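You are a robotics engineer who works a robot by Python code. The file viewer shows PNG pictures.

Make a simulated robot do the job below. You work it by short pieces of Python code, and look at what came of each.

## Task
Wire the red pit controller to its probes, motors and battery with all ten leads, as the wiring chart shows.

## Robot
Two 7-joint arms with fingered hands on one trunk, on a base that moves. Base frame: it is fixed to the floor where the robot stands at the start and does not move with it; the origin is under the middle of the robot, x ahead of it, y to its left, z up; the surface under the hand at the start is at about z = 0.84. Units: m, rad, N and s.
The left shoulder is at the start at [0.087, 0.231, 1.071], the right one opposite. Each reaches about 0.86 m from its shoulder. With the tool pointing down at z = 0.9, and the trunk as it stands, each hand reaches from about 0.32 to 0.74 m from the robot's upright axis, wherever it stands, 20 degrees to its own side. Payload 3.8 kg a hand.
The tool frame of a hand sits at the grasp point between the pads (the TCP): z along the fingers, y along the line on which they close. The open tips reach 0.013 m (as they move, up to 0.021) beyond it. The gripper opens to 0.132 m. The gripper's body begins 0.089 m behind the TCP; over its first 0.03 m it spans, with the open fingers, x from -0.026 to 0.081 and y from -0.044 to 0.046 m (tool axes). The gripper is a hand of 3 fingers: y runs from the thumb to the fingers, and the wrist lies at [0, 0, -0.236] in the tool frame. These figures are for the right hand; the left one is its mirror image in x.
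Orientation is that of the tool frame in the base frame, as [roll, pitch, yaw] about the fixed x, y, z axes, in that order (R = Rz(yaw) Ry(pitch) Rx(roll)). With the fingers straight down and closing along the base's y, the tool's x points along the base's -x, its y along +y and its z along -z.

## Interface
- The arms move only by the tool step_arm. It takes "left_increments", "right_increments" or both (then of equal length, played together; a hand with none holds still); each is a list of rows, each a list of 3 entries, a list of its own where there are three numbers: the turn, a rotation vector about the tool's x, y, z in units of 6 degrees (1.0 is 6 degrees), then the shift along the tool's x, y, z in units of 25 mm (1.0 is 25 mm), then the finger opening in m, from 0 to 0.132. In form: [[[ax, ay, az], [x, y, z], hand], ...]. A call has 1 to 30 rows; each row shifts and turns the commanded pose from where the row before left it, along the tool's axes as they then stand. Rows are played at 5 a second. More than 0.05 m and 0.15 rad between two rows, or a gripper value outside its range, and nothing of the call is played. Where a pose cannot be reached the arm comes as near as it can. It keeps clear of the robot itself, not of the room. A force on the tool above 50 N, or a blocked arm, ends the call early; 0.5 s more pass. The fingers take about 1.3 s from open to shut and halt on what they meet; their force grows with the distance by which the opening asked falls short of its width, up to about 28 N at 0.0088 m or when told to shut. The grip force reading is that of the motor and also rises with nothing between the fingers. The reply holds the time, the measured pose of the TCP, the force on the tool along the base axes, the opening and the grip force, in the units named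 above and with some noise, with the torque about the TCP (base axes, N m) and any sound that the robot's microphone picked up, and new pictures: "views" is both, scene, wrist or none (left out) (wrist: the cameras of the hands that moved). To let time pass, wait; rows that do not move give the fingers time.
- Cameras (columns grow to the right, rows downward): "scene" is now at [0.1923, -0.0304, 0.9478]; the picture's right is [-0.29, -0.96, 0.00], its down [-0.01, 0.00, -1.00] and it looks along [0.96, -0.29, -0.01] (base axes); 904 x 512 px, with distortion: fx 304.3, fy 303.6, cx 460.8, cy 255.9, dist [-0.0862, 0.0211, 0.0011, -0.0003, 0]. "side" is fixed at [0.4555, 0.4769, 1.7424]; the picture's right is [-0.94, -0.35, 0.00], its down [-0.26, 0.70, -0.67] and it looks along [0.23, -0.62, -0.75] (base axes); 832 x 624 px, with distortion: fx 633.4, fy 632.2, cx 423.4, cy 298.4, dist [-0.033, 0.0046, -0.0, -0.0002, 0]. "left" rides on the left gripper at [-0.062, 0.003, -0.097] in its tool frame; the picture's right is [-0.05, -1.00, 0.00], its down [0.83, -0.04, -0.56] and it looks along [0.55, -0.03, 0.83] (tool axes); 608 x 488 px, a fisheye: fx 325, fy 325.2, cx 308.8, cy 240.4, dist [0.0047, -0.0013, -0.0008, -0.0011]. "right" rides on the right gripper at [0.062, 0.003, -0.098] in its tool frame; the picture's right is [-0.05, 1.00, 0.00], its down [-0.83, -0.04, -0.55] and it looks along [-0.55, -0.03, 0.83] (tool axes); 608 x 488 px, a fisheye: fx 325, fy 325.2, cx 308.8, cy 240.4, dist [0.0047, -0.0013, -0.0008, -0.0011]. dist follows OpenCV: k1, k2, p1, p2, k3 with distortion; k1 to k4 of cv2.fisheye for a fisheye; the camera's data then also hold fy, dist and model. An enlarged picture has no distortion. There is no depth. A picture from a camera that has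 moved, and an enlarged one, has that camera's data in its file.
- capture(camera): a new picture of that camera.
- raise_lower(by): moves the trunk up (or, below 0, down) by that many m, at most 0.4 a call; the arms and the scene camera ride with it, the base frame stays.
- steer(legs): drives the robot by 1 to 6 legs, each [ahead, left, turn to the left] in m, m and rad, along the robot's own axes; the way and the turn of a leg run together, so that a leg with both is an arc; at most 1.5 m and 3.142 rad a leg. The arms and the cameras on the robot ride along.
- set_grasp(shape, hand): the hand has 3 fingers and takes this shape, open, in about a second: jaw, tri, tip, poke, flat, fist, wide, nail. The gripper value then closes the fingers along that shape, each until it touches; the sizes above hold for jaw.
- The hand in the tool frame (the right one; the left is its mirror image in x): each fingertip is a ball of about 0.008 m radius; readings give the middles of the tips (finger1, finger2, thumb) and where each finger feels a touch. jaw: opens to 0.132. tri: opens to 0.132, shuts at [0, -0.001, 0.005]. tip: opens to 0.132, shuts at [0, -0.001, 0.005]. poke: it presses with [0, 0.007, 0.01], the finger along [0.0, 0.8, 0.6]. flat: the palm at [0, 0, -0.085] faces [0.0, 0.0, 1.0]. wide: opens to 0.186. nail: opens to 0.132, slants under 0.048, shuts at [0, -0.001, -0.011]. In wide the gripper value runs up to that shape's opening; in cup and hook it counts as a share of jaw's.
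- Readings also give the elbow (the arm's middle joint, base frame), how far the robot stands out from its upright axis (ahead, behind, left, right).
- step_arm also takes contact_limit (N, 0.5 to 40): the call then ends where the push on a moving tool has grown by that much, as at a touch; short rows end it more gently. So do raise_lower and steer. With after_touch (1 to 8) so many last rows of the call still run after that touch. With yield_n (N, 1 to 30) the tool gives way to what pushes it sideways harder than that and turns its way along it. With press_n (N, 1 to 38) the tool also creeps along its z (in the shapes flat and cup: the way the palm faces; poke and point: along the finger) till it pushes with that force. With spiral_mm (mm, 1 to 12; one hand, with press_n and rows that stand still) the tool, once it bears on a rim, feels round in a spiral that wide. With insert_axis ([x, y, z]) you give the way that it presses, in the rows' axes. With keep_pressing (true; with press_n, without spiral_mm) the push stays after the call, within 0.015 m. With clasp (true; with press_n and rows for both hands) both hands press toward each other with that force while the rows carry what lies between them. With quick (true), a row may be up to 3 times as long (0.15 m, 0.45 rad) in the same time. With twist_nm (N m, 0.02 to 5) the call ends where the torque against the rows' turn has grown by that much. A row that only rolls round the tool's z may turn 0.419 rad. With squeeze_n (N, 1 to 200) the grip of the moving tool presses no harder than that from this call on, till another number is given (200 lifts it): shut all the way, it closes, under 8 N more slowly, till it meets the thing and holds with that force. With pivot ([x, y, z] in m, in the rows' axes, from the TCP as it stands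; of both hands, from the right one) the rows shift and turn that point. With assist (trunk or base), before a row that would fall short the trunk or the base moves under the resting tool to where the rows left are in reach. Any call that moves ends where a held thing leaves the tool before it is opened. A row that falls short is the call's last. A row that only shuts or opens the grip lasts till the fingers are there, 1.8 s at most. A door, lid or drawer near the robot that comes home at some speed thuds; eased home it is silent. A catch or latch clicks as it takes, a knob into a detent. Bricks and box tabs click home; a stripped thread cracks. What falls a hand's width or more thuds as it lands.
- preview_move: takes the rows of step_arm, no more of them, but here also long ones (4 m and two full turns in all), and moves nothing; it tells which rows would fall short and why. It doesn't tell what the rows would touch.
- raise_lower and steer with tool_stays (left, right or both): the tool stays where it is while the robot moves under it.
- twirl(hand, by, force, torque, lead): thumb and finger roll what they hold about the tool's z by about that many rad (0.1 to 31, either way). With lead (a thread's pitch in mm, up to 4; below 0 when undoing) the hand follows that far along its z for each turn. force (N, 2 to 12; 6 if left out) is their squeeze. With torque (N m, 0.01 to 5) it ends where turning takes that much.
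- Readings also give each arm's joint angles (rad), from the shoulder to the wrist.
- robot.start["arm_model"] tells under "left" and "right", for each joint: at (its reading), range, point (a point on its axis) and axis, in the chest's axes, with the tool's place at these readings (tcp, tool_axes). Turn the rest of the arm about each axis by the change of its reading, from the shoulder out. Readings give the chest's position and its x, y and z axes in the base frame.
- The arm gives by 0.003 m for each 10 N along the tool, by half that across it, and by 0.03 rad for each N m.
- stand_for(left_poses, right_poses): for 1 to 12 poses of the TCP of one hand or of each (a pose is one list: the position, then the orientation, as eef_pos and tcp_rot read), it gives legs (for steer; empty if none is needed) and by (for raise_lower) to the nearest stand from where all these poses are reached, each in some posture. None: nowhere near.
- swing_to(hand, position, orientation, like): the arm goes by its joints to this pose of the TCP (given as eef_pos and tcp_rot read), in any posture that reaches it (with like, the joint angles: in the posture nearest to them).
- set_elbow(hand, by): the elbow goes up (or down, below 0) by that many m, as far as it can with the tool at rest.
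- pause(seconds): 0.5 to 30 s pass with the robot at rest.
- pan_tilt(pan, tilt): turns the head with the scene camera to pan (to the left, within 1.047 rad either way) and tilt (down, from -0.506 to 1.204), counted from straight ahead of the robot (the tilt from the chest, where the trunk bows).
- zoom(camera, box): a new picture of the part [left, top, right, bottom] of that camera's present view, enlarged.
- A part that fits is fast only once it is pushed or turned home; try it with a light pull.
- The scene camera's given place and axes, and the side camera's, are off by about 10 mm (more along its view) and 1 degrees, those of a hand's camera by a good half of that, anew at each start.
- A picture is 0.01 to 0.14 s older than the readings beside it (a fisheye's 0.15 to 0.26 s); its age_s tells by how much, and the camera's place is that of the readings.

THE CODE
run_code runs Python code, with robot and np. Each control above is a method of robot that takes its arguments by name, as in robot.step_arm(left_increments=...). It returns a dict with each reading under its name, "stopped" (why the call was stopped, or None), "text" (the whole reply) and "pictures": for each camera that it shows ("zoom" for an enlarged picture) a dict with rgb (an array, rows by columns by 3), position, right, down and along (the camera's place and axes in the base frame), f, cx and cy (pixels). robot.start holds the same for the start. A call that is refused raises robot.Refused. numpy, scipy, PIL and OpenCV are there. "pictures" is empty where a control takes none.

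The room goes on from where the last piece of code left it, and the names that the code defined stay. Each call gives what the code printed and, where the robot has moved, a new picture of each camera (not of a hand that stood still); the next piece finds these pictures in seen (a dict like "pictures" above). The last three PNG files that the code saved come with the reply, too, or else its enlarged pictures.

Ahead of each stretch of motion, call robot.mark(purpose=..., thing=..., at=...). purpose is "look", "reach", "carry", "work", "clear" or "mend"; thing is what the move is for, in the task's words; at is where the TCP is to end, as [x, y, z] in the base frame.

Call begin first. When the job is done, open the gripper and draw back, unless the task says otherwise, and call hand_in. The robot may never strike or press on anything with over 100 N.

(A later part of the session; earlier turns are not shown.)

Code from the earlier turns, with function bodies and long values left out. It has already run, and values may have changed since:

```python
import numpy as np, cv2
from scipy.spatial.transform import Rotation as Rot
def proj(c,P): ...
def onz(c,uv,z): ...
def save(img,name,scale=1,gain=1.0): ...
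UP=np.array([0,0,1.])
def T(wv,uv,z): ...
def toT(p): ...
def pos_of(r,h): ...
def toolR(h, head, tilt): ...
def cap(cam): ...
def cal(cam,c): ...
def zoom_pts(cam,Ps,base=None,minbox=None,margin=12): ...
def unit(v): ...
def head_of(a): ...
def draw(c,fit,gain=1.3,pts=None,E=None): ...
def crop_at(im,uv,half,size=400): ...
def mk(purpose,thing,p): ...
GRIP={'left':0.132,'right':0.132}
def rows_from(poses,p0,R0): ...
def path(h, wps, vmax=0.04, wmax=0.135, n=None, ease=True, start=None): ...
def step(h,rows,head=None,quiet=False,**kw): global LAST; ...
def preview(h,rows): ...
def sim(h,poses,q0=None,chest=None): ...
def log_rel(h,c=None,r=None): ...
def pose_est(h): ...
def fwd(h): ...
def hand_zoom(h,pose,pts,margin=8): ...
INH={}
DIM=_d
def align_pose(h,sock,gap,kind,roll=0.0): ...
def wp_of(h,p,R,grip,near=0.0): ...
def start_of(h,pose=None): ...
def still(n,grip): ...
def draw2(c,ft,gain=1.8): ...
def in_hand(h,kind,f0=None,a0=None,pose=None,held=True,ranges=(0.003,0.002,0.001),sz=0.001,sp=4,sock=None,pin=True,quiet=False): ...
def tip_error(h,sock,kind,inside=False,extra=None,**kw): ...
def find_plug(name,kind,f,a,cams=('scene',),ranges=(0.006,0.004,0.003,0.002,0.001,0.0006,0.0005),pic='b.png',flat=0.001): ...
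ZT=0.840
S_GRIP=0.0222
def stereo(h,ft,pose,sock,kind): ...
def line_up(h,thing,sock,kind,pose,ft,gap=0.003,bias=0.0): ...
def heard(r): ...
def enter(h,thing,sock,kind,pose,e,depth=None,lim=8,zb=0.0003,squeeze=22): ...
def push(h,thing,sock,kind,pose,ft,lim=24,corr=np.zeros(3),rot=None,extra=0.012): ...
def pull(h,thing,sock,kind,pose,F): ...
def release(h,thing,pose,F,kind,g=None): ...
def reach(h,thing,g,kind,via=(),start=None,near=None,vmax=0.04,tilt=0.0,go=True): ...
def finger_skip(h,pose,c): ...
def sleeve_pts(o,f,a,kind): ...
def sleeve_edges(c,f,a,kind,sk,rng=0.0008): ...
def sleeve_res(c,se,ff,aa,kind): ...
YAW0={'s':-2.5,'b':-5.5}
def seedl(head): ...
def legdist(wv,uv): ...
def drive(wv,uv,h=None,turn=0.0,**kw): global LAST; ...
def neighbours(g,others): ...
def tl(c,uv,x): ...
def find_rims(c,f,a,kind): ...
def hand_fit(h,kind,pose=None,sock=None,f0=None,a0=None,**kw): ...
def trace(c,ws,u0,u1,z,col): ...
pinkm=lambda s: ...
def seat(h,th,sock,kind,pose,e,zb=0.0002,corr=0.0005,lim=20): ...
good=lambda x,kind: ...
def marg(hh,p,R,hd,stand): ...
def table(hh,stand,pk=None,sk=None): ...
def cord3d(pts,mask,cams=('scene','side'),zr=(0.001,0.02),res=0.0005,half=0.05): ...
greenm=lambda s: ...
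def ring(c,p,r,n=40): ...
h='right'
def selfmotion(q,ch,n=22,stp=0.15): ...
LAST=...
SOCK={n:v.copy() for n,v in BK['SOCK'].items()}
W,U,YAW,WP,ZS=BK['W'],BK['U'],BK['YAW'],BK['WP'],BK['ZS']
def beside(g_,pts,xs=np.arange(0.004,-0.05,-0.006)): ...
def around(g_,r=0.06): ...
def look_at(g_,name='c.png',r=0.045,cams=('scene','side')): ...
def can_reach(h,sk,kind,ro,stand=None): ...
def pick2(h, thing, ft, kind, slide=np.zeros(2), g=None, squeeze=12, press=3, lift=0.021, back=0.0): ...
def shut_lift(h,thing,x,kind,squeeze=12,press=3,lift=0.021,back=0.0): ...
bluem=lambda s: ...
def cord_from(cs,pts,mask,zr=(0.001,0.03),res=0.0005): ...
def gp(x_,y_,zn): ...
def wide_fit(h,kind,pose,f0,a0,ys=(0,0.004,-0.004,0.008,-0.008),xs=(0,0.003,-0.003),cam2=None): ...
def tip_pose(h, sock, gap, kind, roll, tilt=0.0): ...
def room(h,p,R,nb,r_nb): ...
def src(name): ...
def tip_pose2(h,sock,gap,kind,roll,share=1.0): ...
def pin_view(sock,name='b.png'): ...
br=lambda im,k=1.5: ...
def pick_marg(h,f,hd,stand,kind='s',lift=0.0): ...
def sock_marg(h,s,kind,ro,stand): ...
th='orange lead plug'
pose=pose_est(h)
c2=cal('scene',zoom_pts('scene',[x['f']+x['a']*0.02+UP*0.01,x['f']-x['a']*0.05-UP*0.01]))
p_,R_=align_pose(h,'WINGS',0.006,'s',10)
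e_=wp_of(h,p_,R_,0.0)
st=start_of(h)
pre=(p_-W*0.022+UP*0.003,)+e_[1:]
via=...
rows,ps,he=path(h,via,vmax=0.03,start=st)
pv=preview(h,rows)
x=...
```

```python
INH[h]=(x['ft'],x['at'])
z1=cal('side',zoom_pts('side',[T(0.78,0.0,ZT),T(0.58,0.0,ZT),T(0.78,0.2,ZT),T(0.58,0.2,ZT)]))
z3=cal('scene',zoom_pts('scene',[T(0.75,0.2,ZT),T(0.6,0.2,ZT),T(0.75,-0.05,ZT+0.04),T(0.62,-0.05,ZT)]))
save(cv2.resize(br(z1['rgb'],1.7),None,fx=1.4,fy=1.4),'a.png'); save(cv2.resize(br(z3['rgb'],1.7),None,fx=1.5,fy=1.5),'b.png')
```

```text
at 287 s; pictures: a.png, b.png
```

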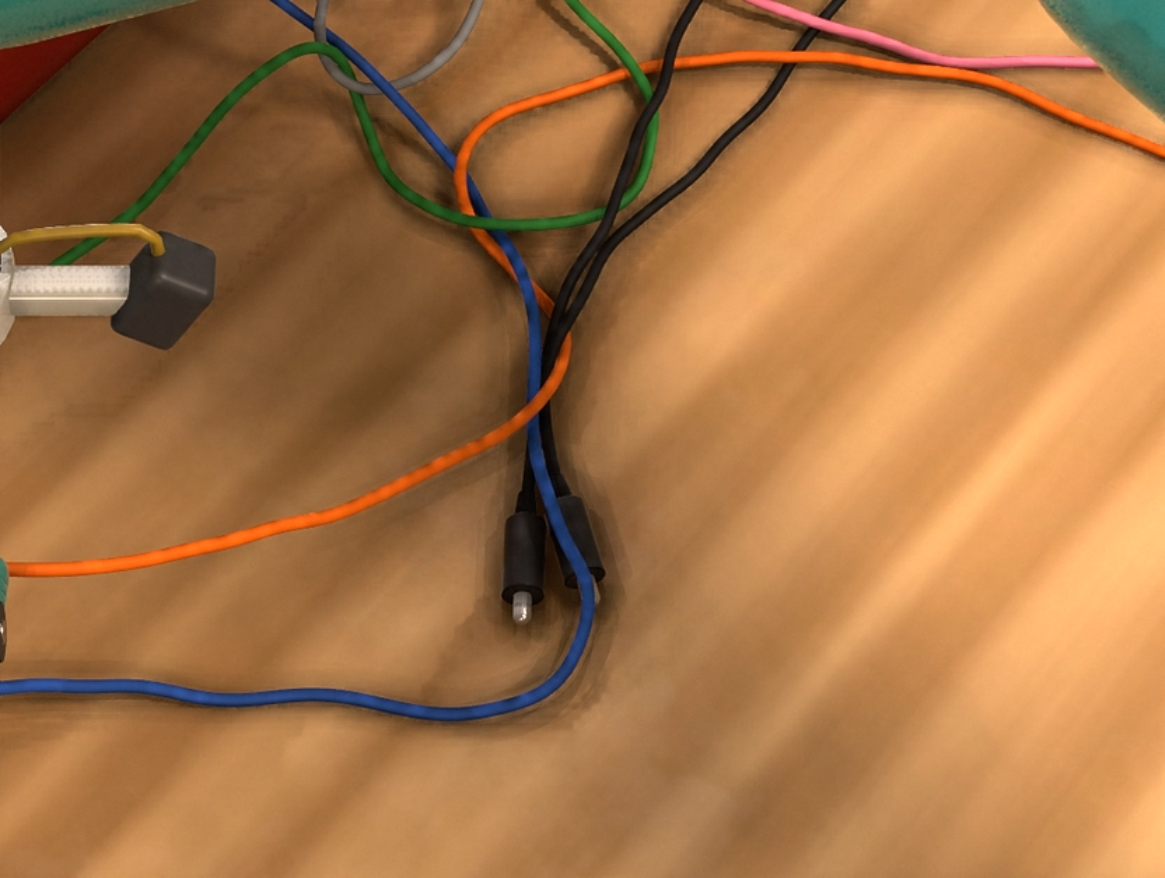

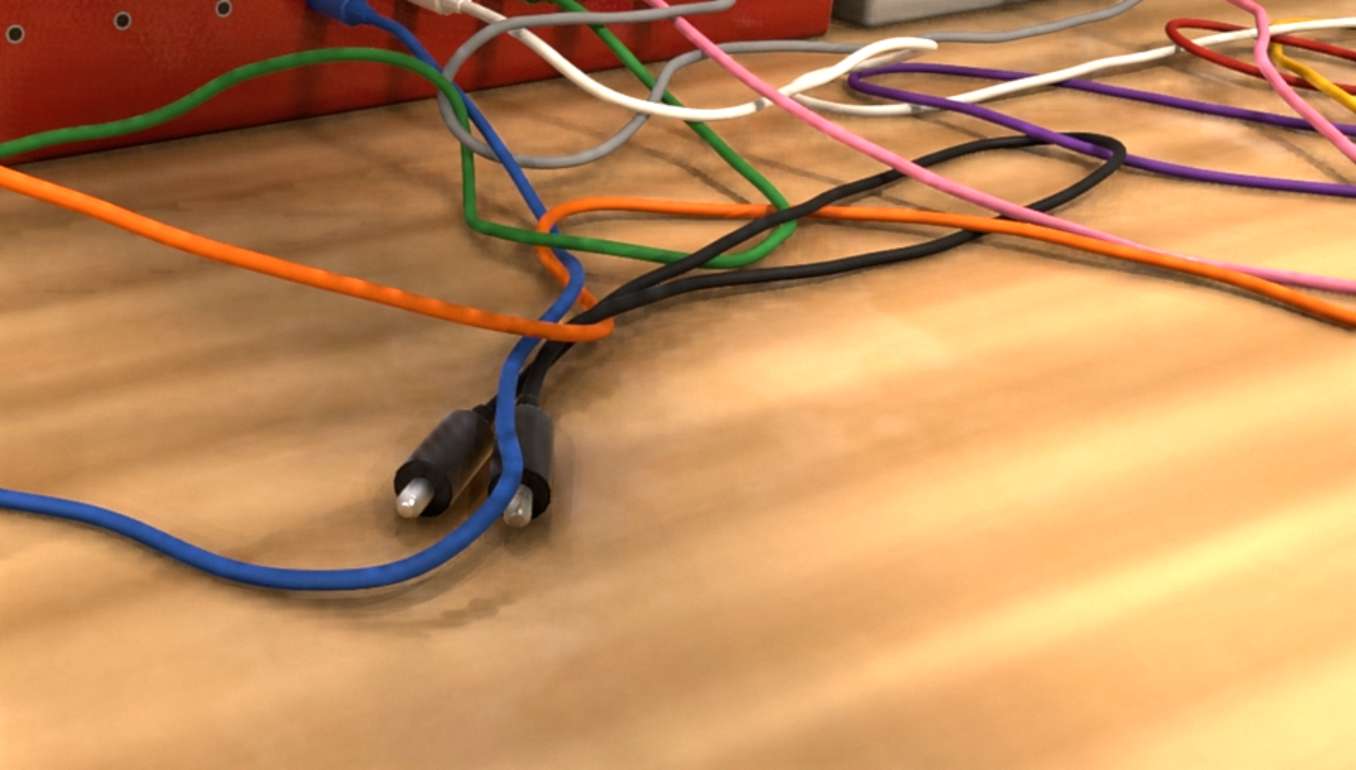

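```python
open('lib25.py','w').write('''
def tip_pose3(h,sock,gap,kind,roll,tilt=0.0):
    # pin tip on the socket axis, no yaw; the hand leans only by tilt (deg, plug nose down)
    f0,a0=INH[h]; best=None
    for hd in np.arange(-20,20,0.1):
        R=Rot.from_rotvec(U*np.radians(tilt)).as_matrix()@Rot.from_rotvec(W*np.radians(roll)).as_matrix()@toolR(h,hd,0); er=abs((R@a0)@U)
        if best is None or er<best[0]: best=(er,R)
    R=best[1]; return SOCK[sock]-W*gap-R@(f0+a0*DIM[kind]['Lp']),R

def carry3(h,thing,sock,kind,via=(),gap=0.006,roll=0.0,tilt=0.0,vmax=0.03,back=0.022,near=0.0):
    p,R=tip_pose3(h,sock,gap,kind,roll,tilt); mk('carry',thing+' to '+sock,p); st=start_of(h); e=wp_of(h,p,R,0.0,near)
    pre=(p-W*back+UP*0.003,)+e[1:]
    rows,ps,he=path(h,list(via)+[pre,e],vmax=vmax,start=st)
    pv=preview(h,rows) if len(rows)<=30 else preview(h,rows_from(ps[1::2]+([ps[-1]] if len(ps)%2 else []),*st[:2]))
    print(len(rows),pv.split('\\n')[0][:300],'| sim',sim(h,ps)[1:])
    if not pv.startswith('every'): return None
    r=step(h,rows+still(3,0),head=he); log_rel(h)
    if r['stopped']: return None
    pose,ft,e=tip_error(h,sock,kind,sp=8); INH[h]=(ft['ft'],ft['at']); return pose,ft,e

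def pin_view(sock,name='b.png'):
    z=hand_zoom(h,pose,[SOCK[sock]+UP*0.004,SOCK[sock]-W*0.012,SOCK[sock]+U*0.006,SOCK[sock]-U*0.006],margin=2); q=proj(z,SOCK[sock])[0]
    save(crop_at(np.clip(z['rgb'].astype(float)*1.6,0,255).astype(np.uint8),q,130,700),name)
''')
exec(open('lib25.py').read())
p_,R_=tip_pose3(h,'WINGS',0.006,'s',11,3); print(toT(p_),head_of(R_@INH[h][1]),room(h,p_,R_,'BEEF',0.0055))
out=carry3(h,th,'WINGS','s',roll=11,tilt=3,vmax=0.025)
pose,ft,e=out; dv=stereo(h,ft,pose,'WINGS','s')
```

```text
[0.8635 0.2853 0.8756] (np.float64(-0.024224982264904542), np.float64(2.8475551921288966)) [np.float64(3.9), np.float64(7.0), np.float64(7.1), np.float64(62.8), np.float64(53.1)]
8 every row is in reach | sim (np.float64(0.0), np.float64(0.4))
t=289.0 right T=[0.8619 0.285  0.8779] head 5.2 tilt -2.3 roll [-11.2  -0.   -0.4] F(w,u,z)=[ 0.3 -0.  -0.3] width 0.0037 gf 14.0 q=[ 1.51  0.73 -1.    0.92 -1.62  1.53  2.1 ] stop=None
   > left_mean force: [-0.12, -0.19, -0.3]
   > right_mean force: [-0.06, -0.26, -0.21]
   > right_touch: [[0.0103, 0.0033, -0.0062], [-0.0107, 0.0043, -0.0098], [-0.0015, -0.0047, -0.0098]]
   > right joints allow a turn about the tool's z of: [0.873, -5.061]
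   > stops so far: 1
localize ['PIT', 'WINGS', 'WATER', '1'] shift [ 2.8  0.1 -1. ] res 0.1
in hand f [-26.7  -2.3  -8.6] yaw -4.3 pitch 5.5 tip [-40.5  -3.3  -9.9] n 31 rms 0.04 sleeve 5 rims [(26.15, -0.478)]
tip - socket (w,u,z) mm [-3.9  0.8 -0.8] face gap 17.8 head 0.4 pitch 2.4
scene off [-2.5 -0.5] depth along the hand camera ray (mm): []
at 289 s; pictures: scene, right, side, a.png, b.png
```

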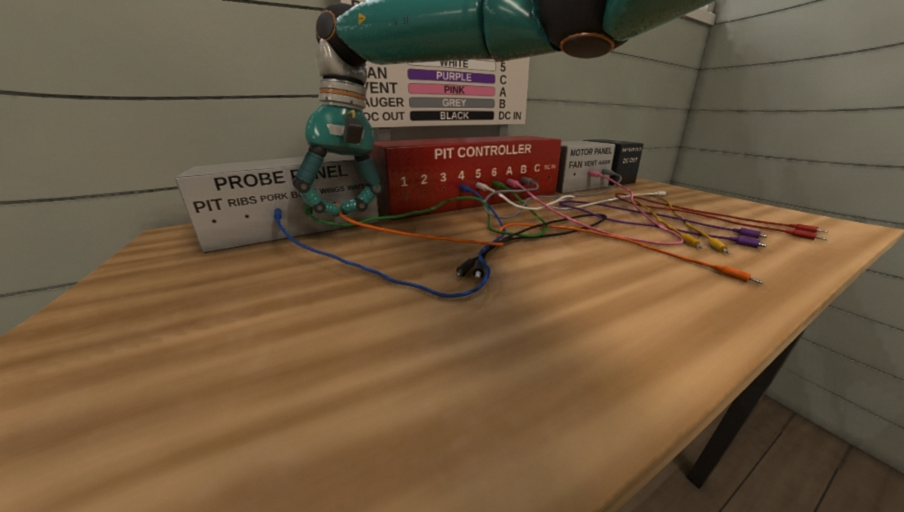

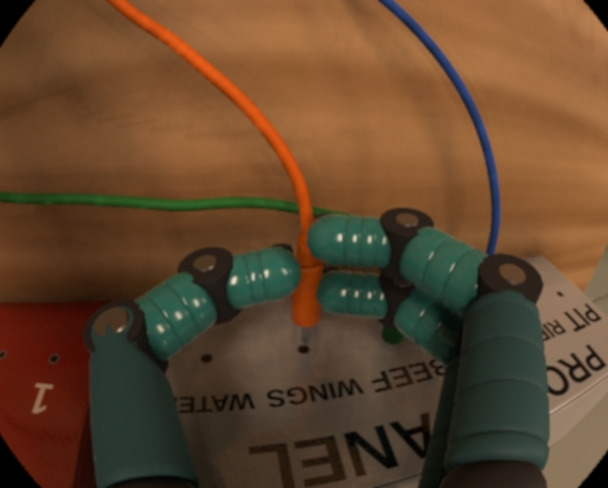

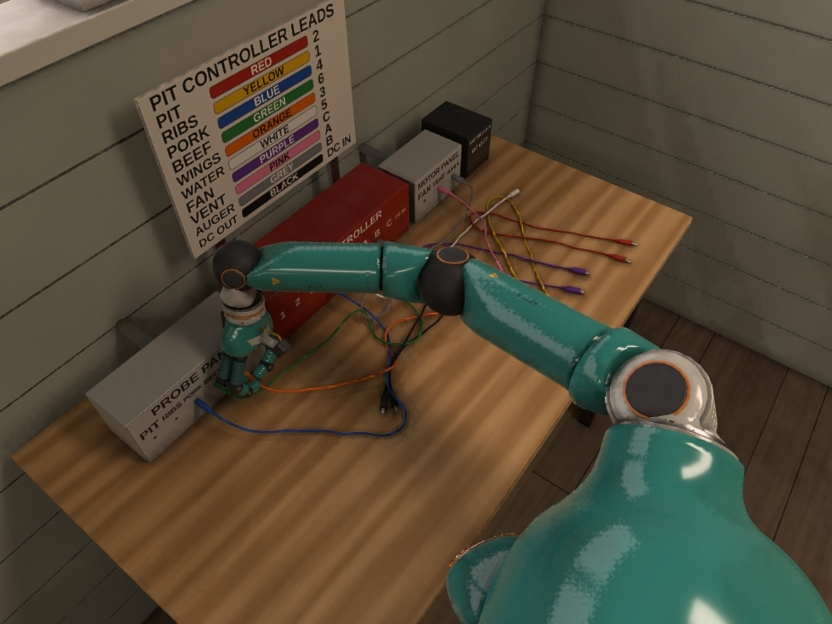

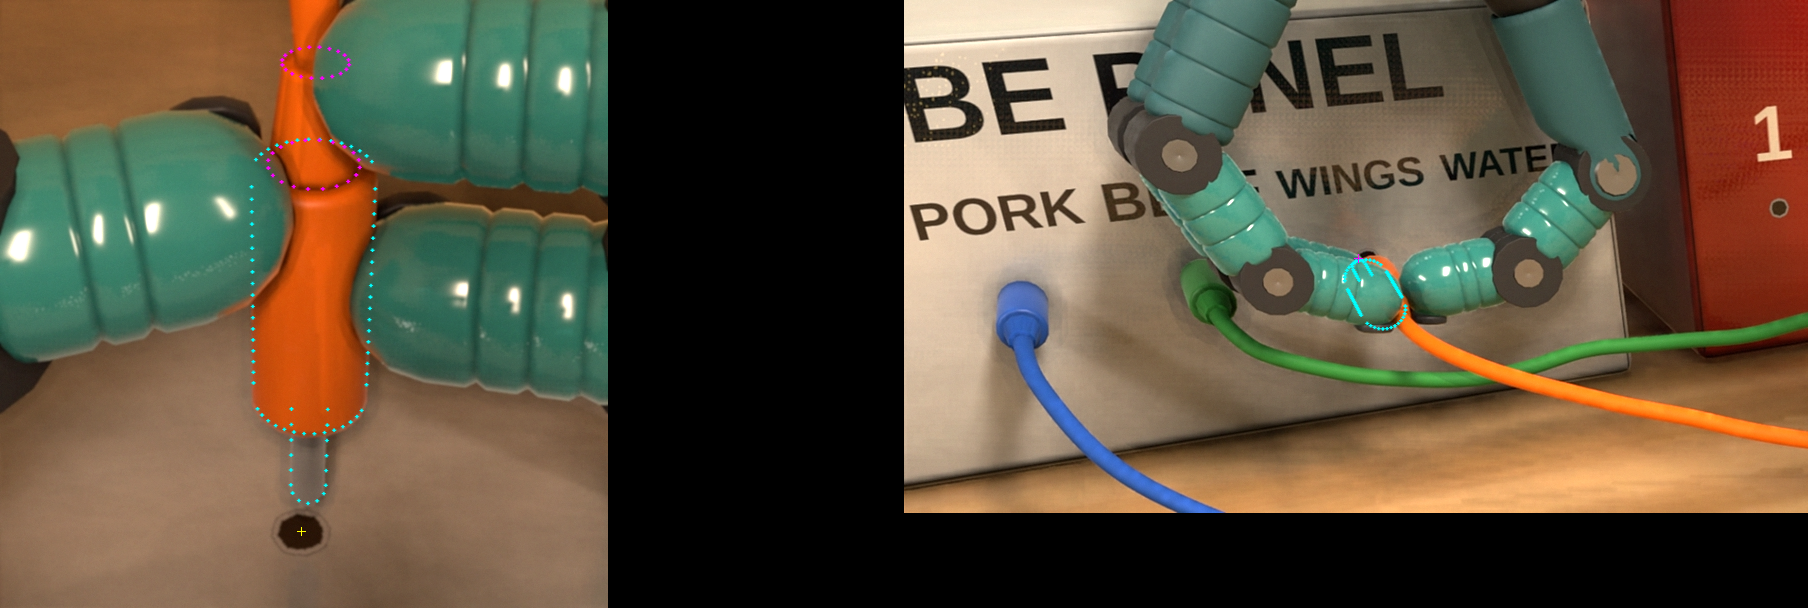

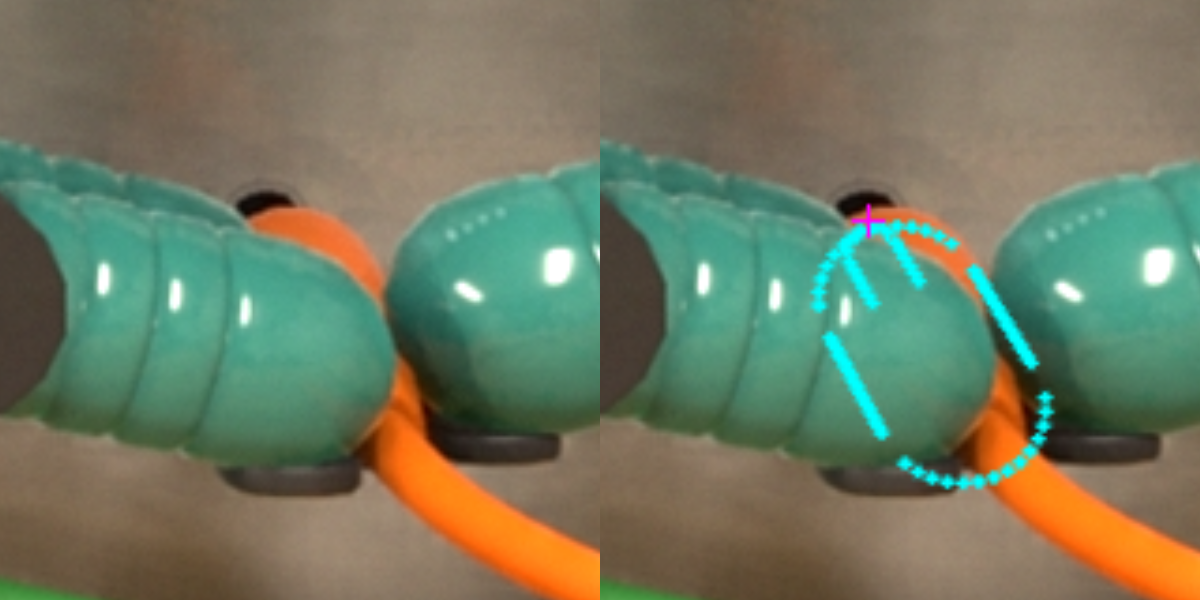

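```python
e=np.array([-0.0048,0.0007,0.0002]); INH[h]=(ft['ft']+np.array([0.0009,0,-0.0011]),ft['at'])
ok,pose,ft,F=seat(h,th,'WINGS','s',pose,e,corr=0.0008)
```

```text
entered: F [-2.9 -0.6 -1.6] tq [-0.02  0.   -0.01] gf 21.8 [] 
localize ['PIT', 'WATER', '1'] shift [2.2 1.7 0.1] res 0.1
in hand f [-24.9  -2.1  -9.5] yaw -4.0 pitch 3.7 tip [-38.7  -3.1 -10.4] n 18 rms 0.05 sleeve 5 rims [(26.15, -0.483)]
tip - socket (w,u,z) mm [5.9 0.2 0. ] face gap 8.0 head 1.0 pitch 0.6
pushed: F [-8.  -2.4  1.4] tq [ 0.   -0.05 -0.03] gf 22.6 ['heard: snap'] stopped in row 9 (right hand): the force on the tool changed [[0.0104, 0.003, -0.006], [-0.0106, 0.0039, -0.0099], [-0.0013, -0.0051, -0.0082]]
localize ['PIT', '1'] shift [ 2.   1.5 -0.6] res 0.0
in hand f [-23.9  -2.3  -9.8] yaw -4.5 pitch 5.0 tip [-37.7  -3.4 -11. ] n 19 rms 0.05 sleeve 5 rims [(26.05, -0.49), (36.15, -0.013)]
tip - socket (w,u,z) mm [13.5  0.3  0.5] face gap 0.4 head 0.2 pitch 1.9
pull F [ 4.8  0.3 -0.3] gap 0.3 []
HOLDS
at 295 s; pictures: scene, right, side, a.png
```

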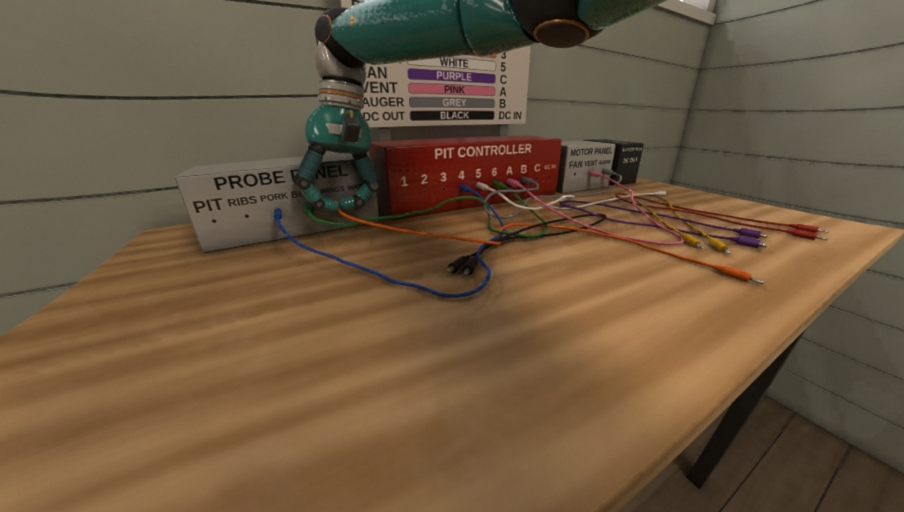

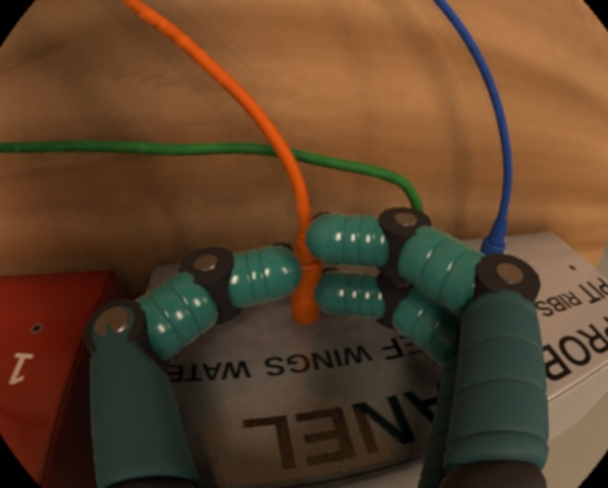

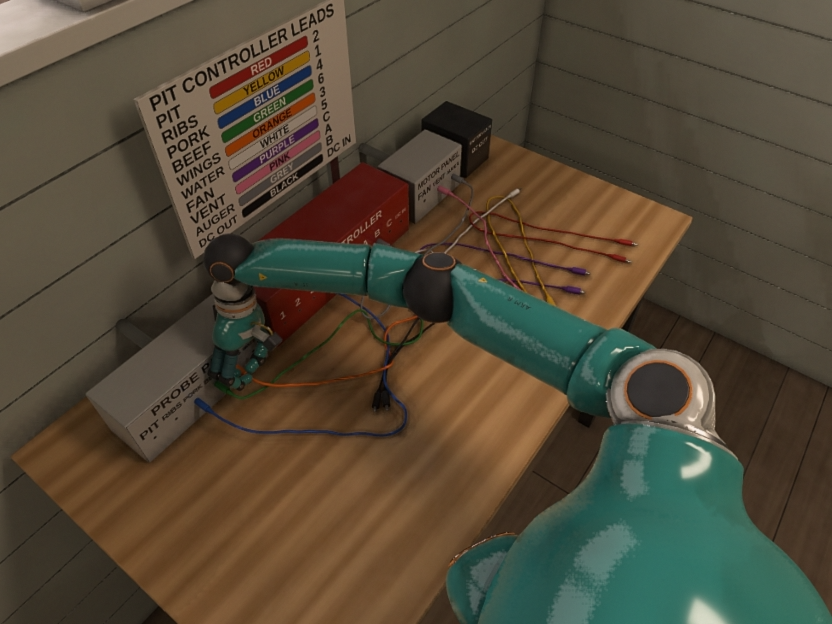

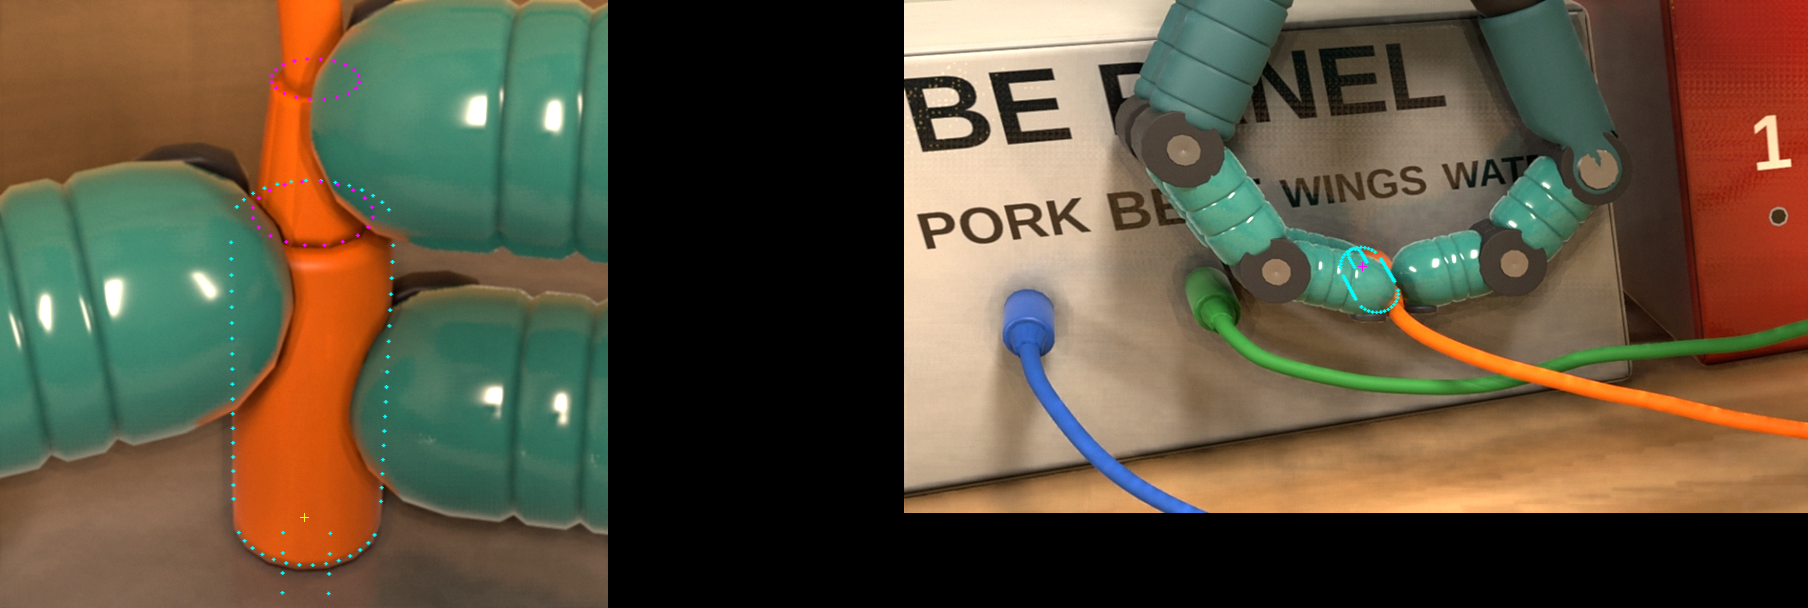

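```python
cs_=cal('scene',cap('scene')); print(np.round(toT(onz(cs_,(749,276),ZT+0.0055)),3),np.round(toT(onz(cs_,(720,269),ZT+0.0055)),3))
f0=onz(cs_,(749,276),ZT+0.0055); a0=unit(f0-onz(cs_,(720,269),ZT+0.0055))
gO2=find_plug('O2','s',f0,a0,cams=('scene',),pic='b.png')
```

```text
[[ 0.501 -0.114  0.845]] [[ 0.528 -0.102  0.845]]
Traceback (most recent call last):
  File "code202", line 4, in <module>
    gO2=find_plug('O2','s',f0,a0,cams=('scene',),pic='b.png')
IndexError: index 2 is out of bounds for axis 1 with size 1
at 295 s; pictures: none, as the robot has not moved
```

```python
gO2=find_plug('O2','s',f0[0],unit(a0[0]),cams=('scene',),pic='b.png')
if gO2['rms']<0.1 and gO2['n']>40:
    st,up=release(h,th,pose,F,'s')
    ft=reach(h,th,gO2,'s',via=[up,(T(0.84,0.27,0.93),15,0,0.019,st[4]*0.5),(T(0.66,0.06,0.95),110,0,0.02),(T(0.545,-0.09,0.90),190,0,0.02)],start=st,near=200,o=0.02)
```

```text
O2 f(T)=[ 0.499  -0.107   0.8454] head -173.7 pitch 0.0 n=65 rms=0.04
released, width 0.0152 [] None
28 every row is in reach | sim (np.float64(0.0), np.float64(0.31))
t=301.7 right T=[ 0.5199 -0.104   0.8513] head 188.6 tilt 0.2 roll [-0.  0.  0.] F(w,u,z)=[-0.2 -0.5  1. ] width 0.0196 gf 0.1 q=[ 0.86  2.23 -1.38  2.18 -1.36  0.71 -1.42] stop=None
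   > right joints allow a turn about the tool's z of: [5.411, -1.571]
   > stops so far: 1
in hand f [-19.   -1.9   3.1] yaw -3.2 pitch -1.0 tip [-32.9  -2.6   3.3] n 61 rms 0.07 sleeve 10 rims [(26.1, -0.563), (36.1, -0.044)]
f(T)=[ 0.5005 -0.1056  0.8485] head -174.6 pitch -0.8 n=61 rms=0.07
at 302 s; pictures: scene, right, side, b.png, a.png
```

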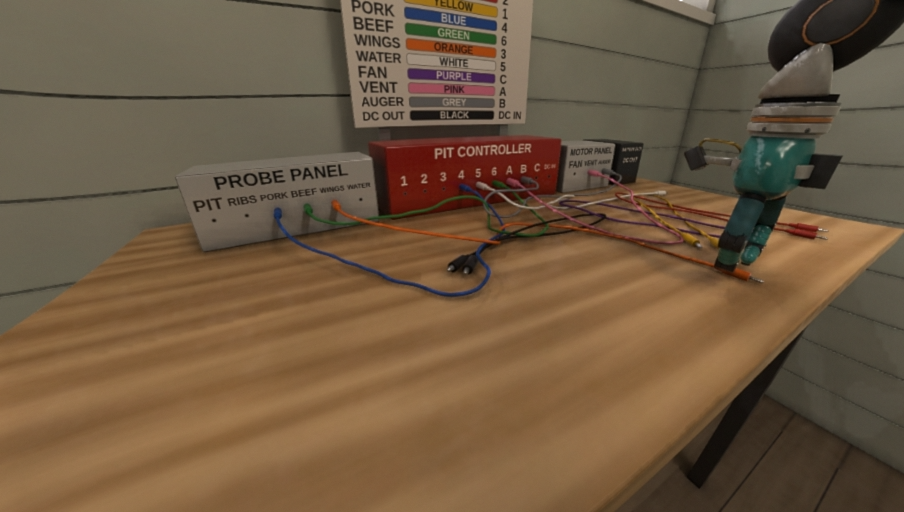

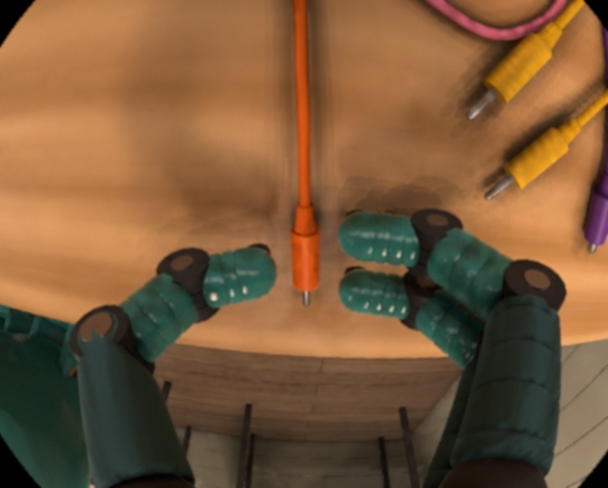

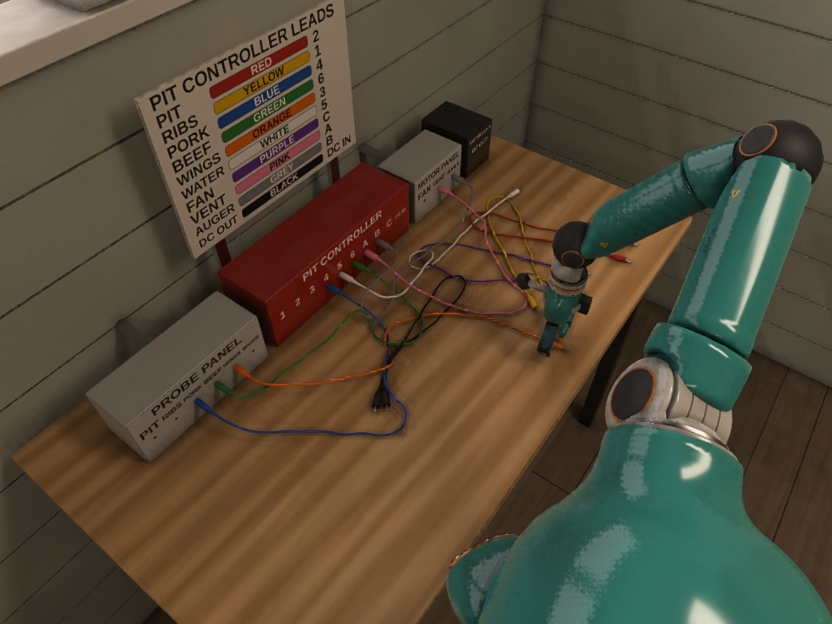

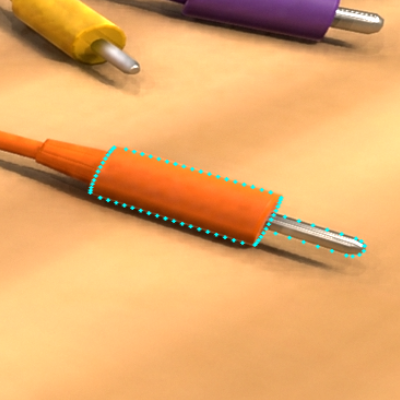

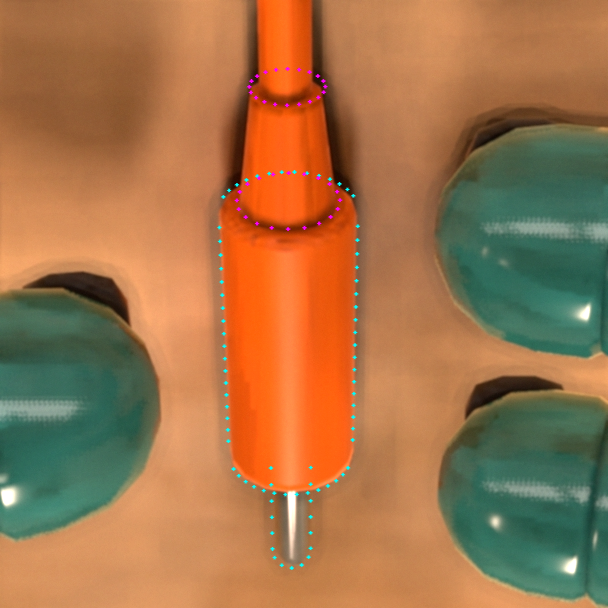

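```python
open('lib26.py','w').write('''
def along_ray(x,pose,zt):
    # slide a fit along the camera ray till its middle has this z in the tool frame
    p,R=pose; c=(x['cs'][0]['position']-p)@R; m=x['ft']-x['at']*0.012; k=(zt-c[2])/(m[2]-c[2]); y=dict(x)
    y['ft']=x['ft']+(m-c)*(k-1); y['f']=p+R@y['ft']; return y

def on_table(h,x,kind):
    pose=pose_est(h); y=along_ray(x,pose,pose[0][2]-ZT-DIM[kind]['rb']); print('on table: f',np.round(y['ft']*1e3,1)); return y

def pick3(h,thing,ft,kind,slide=np.zeros(2),g=None,squeeze=12,press=3,lift=0.021,back=0.0):
    fw=fwd(h); yaw=(np.arcsin(ft['at'][1])-np.radians(YAW0[kind]))*fw[0]; mid=ft['ft']-ft['at']*S_GRIP; g=g or GRIP[h]
    if abs(yaw)<0.025: yaw=0
    d=np.array([mid[0]+slide[0]*fw[0],mid[1]+0.0013+slide[1]]); dz=ft['ft'][2]+DIM[kind]['rb']+0.003
    mk('reach',thing,ft['f']-ft['a']*S_GRIP-UP*0.008)
    rows=[[[0,0,float(yaw/np.radians(6)/2)],[float(d[0]/0.05),float(d[1]/0.05),float(max(dz-0.003,0)/0.05)],g]]*2+still(1,g)
    if np.any(slide): rows+=[[[0,0,0],[float(-slide[0]*fw[0]/0.05),float(-slide[1]/0.05),0],g]]*2
    r=step(h,rows+still(2,g),press_n=press,quiet=True)
    for _ in range(3):
        if r[h+'_wrist_force'][2]>1.8 or r['stopped']: break
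        r=step(h,still(2,g),press_n=press,quiet=True)
    tc=r.get(h+'_touch'); print('down T',toT(pos_of(r,h)),'F',np.round(toT(np.array(r[h+'_wrist_force'])),1),tc,r['stopped'])
    pose=pose_est(h)
    x=in_hand(h,kind,fw*S_GRIP+np.array([0,-0.002,-0.003-DIM[kind]['rb']]),unit(fw+[0,np.radians(YAW0[kind]),0]),pose=pose,held=False); save(draw2(x['cs'][0],x),'a.png')
    low=x['ft'][2]>-0.0015-DIM[kind]['rb']; x=along_ray(x,pose,-0.003-DIM[kind]['rb']); er=abs(x['ft'][0])-S_GRIP; print('ahead of the grip point by %.1f mm'%(er*1e3))
    if low or abs(er)>0.005 or x['rms']>0.15 or any(t is not None and abs(t[1])>0.026 for t in (tc or [])): print('CHECK before shutting'); x['ok']=False; return x
    if abs(er)>0.0015: step(h,[[[0,0,0],[float(fw[0]*er*1.1/0.025),0,0],g]],press_n=press,quiet=True)
    return shut_lift(h,thing,x,kind,squeeze,press,lift,back)
''')
exec(open('lib26.py').read())
ft=on_table(h,ft,'s'); x=pick3(h,th,ft,'s'); print(x['ok'])
```

```text
on table: f [-21.4  -2.    6.3]
down T [ 0.5215 -0.1056  0.8362] F [ 0.1 -0.3  3.4] [[0.0118, 0.0178, -0.0026], [-0.0109, 0.0175, -0.003], [0.0004, -0.019, -0.0033]] None
in hand f [-20.4  -1.9 -11.1] yaw -3.4 pitch -0.7 tip [-34.3  -2.8 -10.9] n 59 rms 0.04 sleeve 10 rims [(26.1, -0.542), (36.1, -0.043)]
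ahead of the grip point by 0.8 mm
shut: width 0.0057 gf 12.1 [[0.01, 0.003, -0.0099], [-0.0112, 0.0058, -0.0089], [-0.0008, -0.0059, -0.0107]]
lifted: width 0.0049 gf 12.2 F [ 0.3 -0.1 -0.4]
in hand f [-23.2  -2.6  -8.8] yaw -3.5 pitch 0.9 n 26 rms 0.06
True
at 306 s; pictures: scene, right, side, a.png
```

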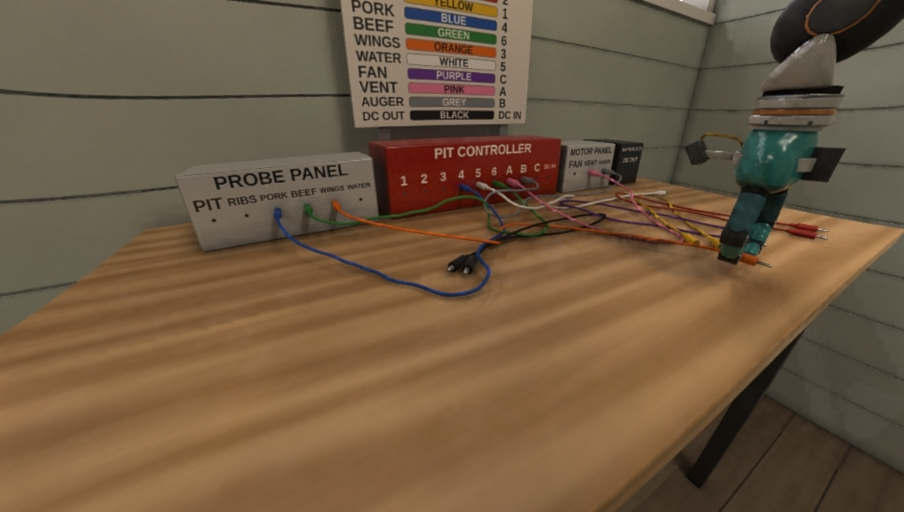

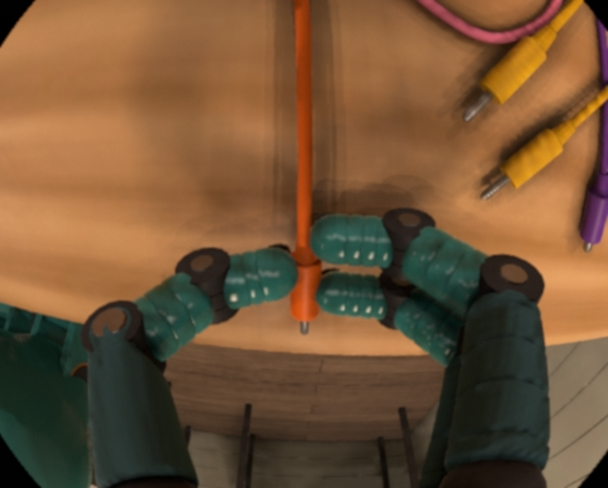

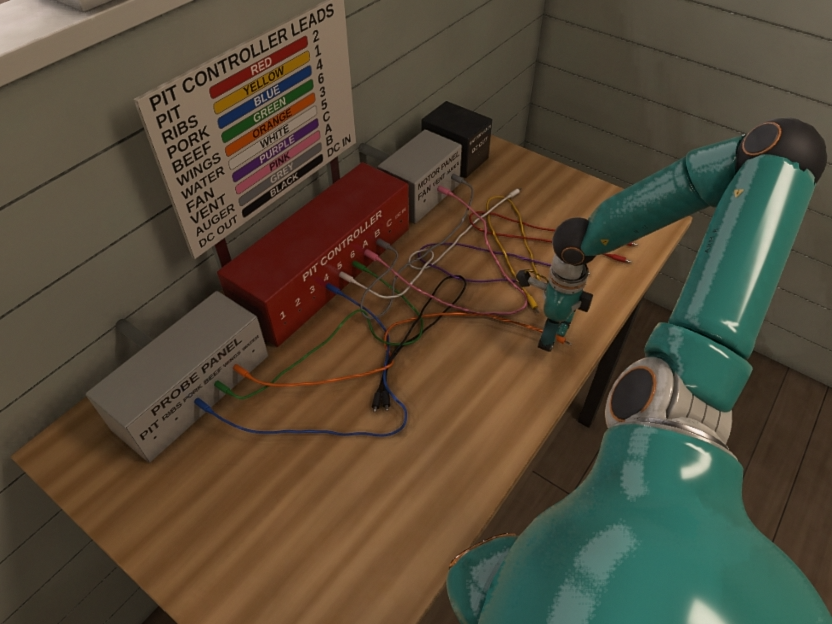

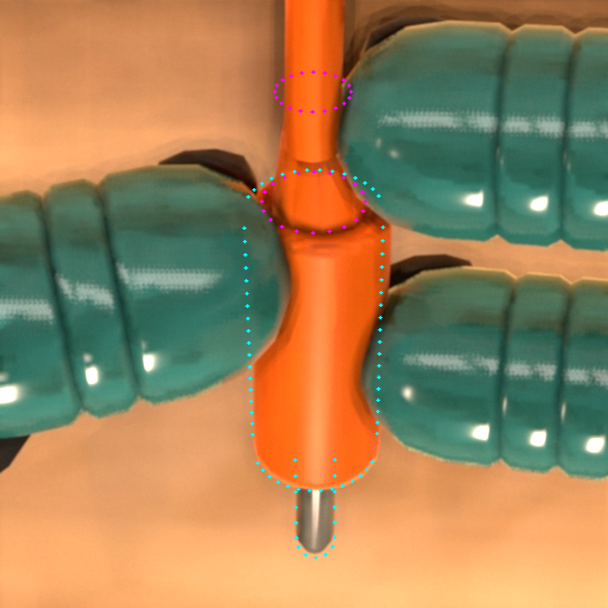

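```python
p_,R_=tip_pose3(h,'3',0.006,'s',-12.5,0); e_=wp_of(h,p_,R_,0.0); print(toT(p_),e_[1:],room(h,p_,R_,'4',0.0055))
via=[(T(0.565,-0.04,0.905),165,0,0.0),(T(0.65,0.08,0.94),100,0,0.0,e_[4]*0.2),(T(0.77,0.11,0.925),35,0,0.0,e_[4]*0.7)]
out=carry3(h,th,'3','s',via=via,roll=-12.5)
pose,ft,e=out; dv=stereo(h,ft,pose,'3','s')
```

```text
[0.8664 0.0916 0.8757] (np.float64(3.379938839085149), np.float64(-0.748837239963635), 0.0, array([ 0.2178, -0.0003,  0.0028])) [np.float64(60.4), np.float64(50.4), np.float64(56.1), np.float64(1.7), np.float64(5.0)]
27 every row is in reach | sim (np.float64(0.0), np.float64(0.27))
t=311.6 right T=[0.863  0.0903 0.8748] head 3.4 tilt -0.4 roll [12.4 -0.   0.1] F(w,u,z)=[ 0.4  0.  -1. ] width 0.0050 gf 12.3 q=[ 1.41  0.97 -0.99  1.09 -1.92  1.67  2.06] stop=None
   > left_mean force: [0.0, 0.21, 0.34]
   > right_mean force: [-0.59, -0.14, 0.03]
   > right_touch: [[0.0115, 0.0023, -0.0095], [-0.0117, 0.0041, -0.0098], [-0.0011, -0.0064, -0.0104]]
   > right joints allow a turn about the tool's z of: [1.047, -5.061]
   > stops so far: 1
localize ['2', '3', 'C'] shift [2.3 0.9 0.8] res 0.1
in hand f [-22.1  -2.4  -9.6] yaw -5.0 pitch 1.4 tip [-36.   -3.6  -9.9] n 29 rms 0.04 sleeve 5 rims [(26.1, -0.438), (36.2, -0.032)]
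tip - socket (w,u,z) mm [-7.8  0.3  1.9] face gap 21.7 head -1.3 pitch 2.1
scene off [0. 0.] depth along the hand camera ray (mm): []
at 312 s; pictures: scene, right, side, a.png, b.png
```

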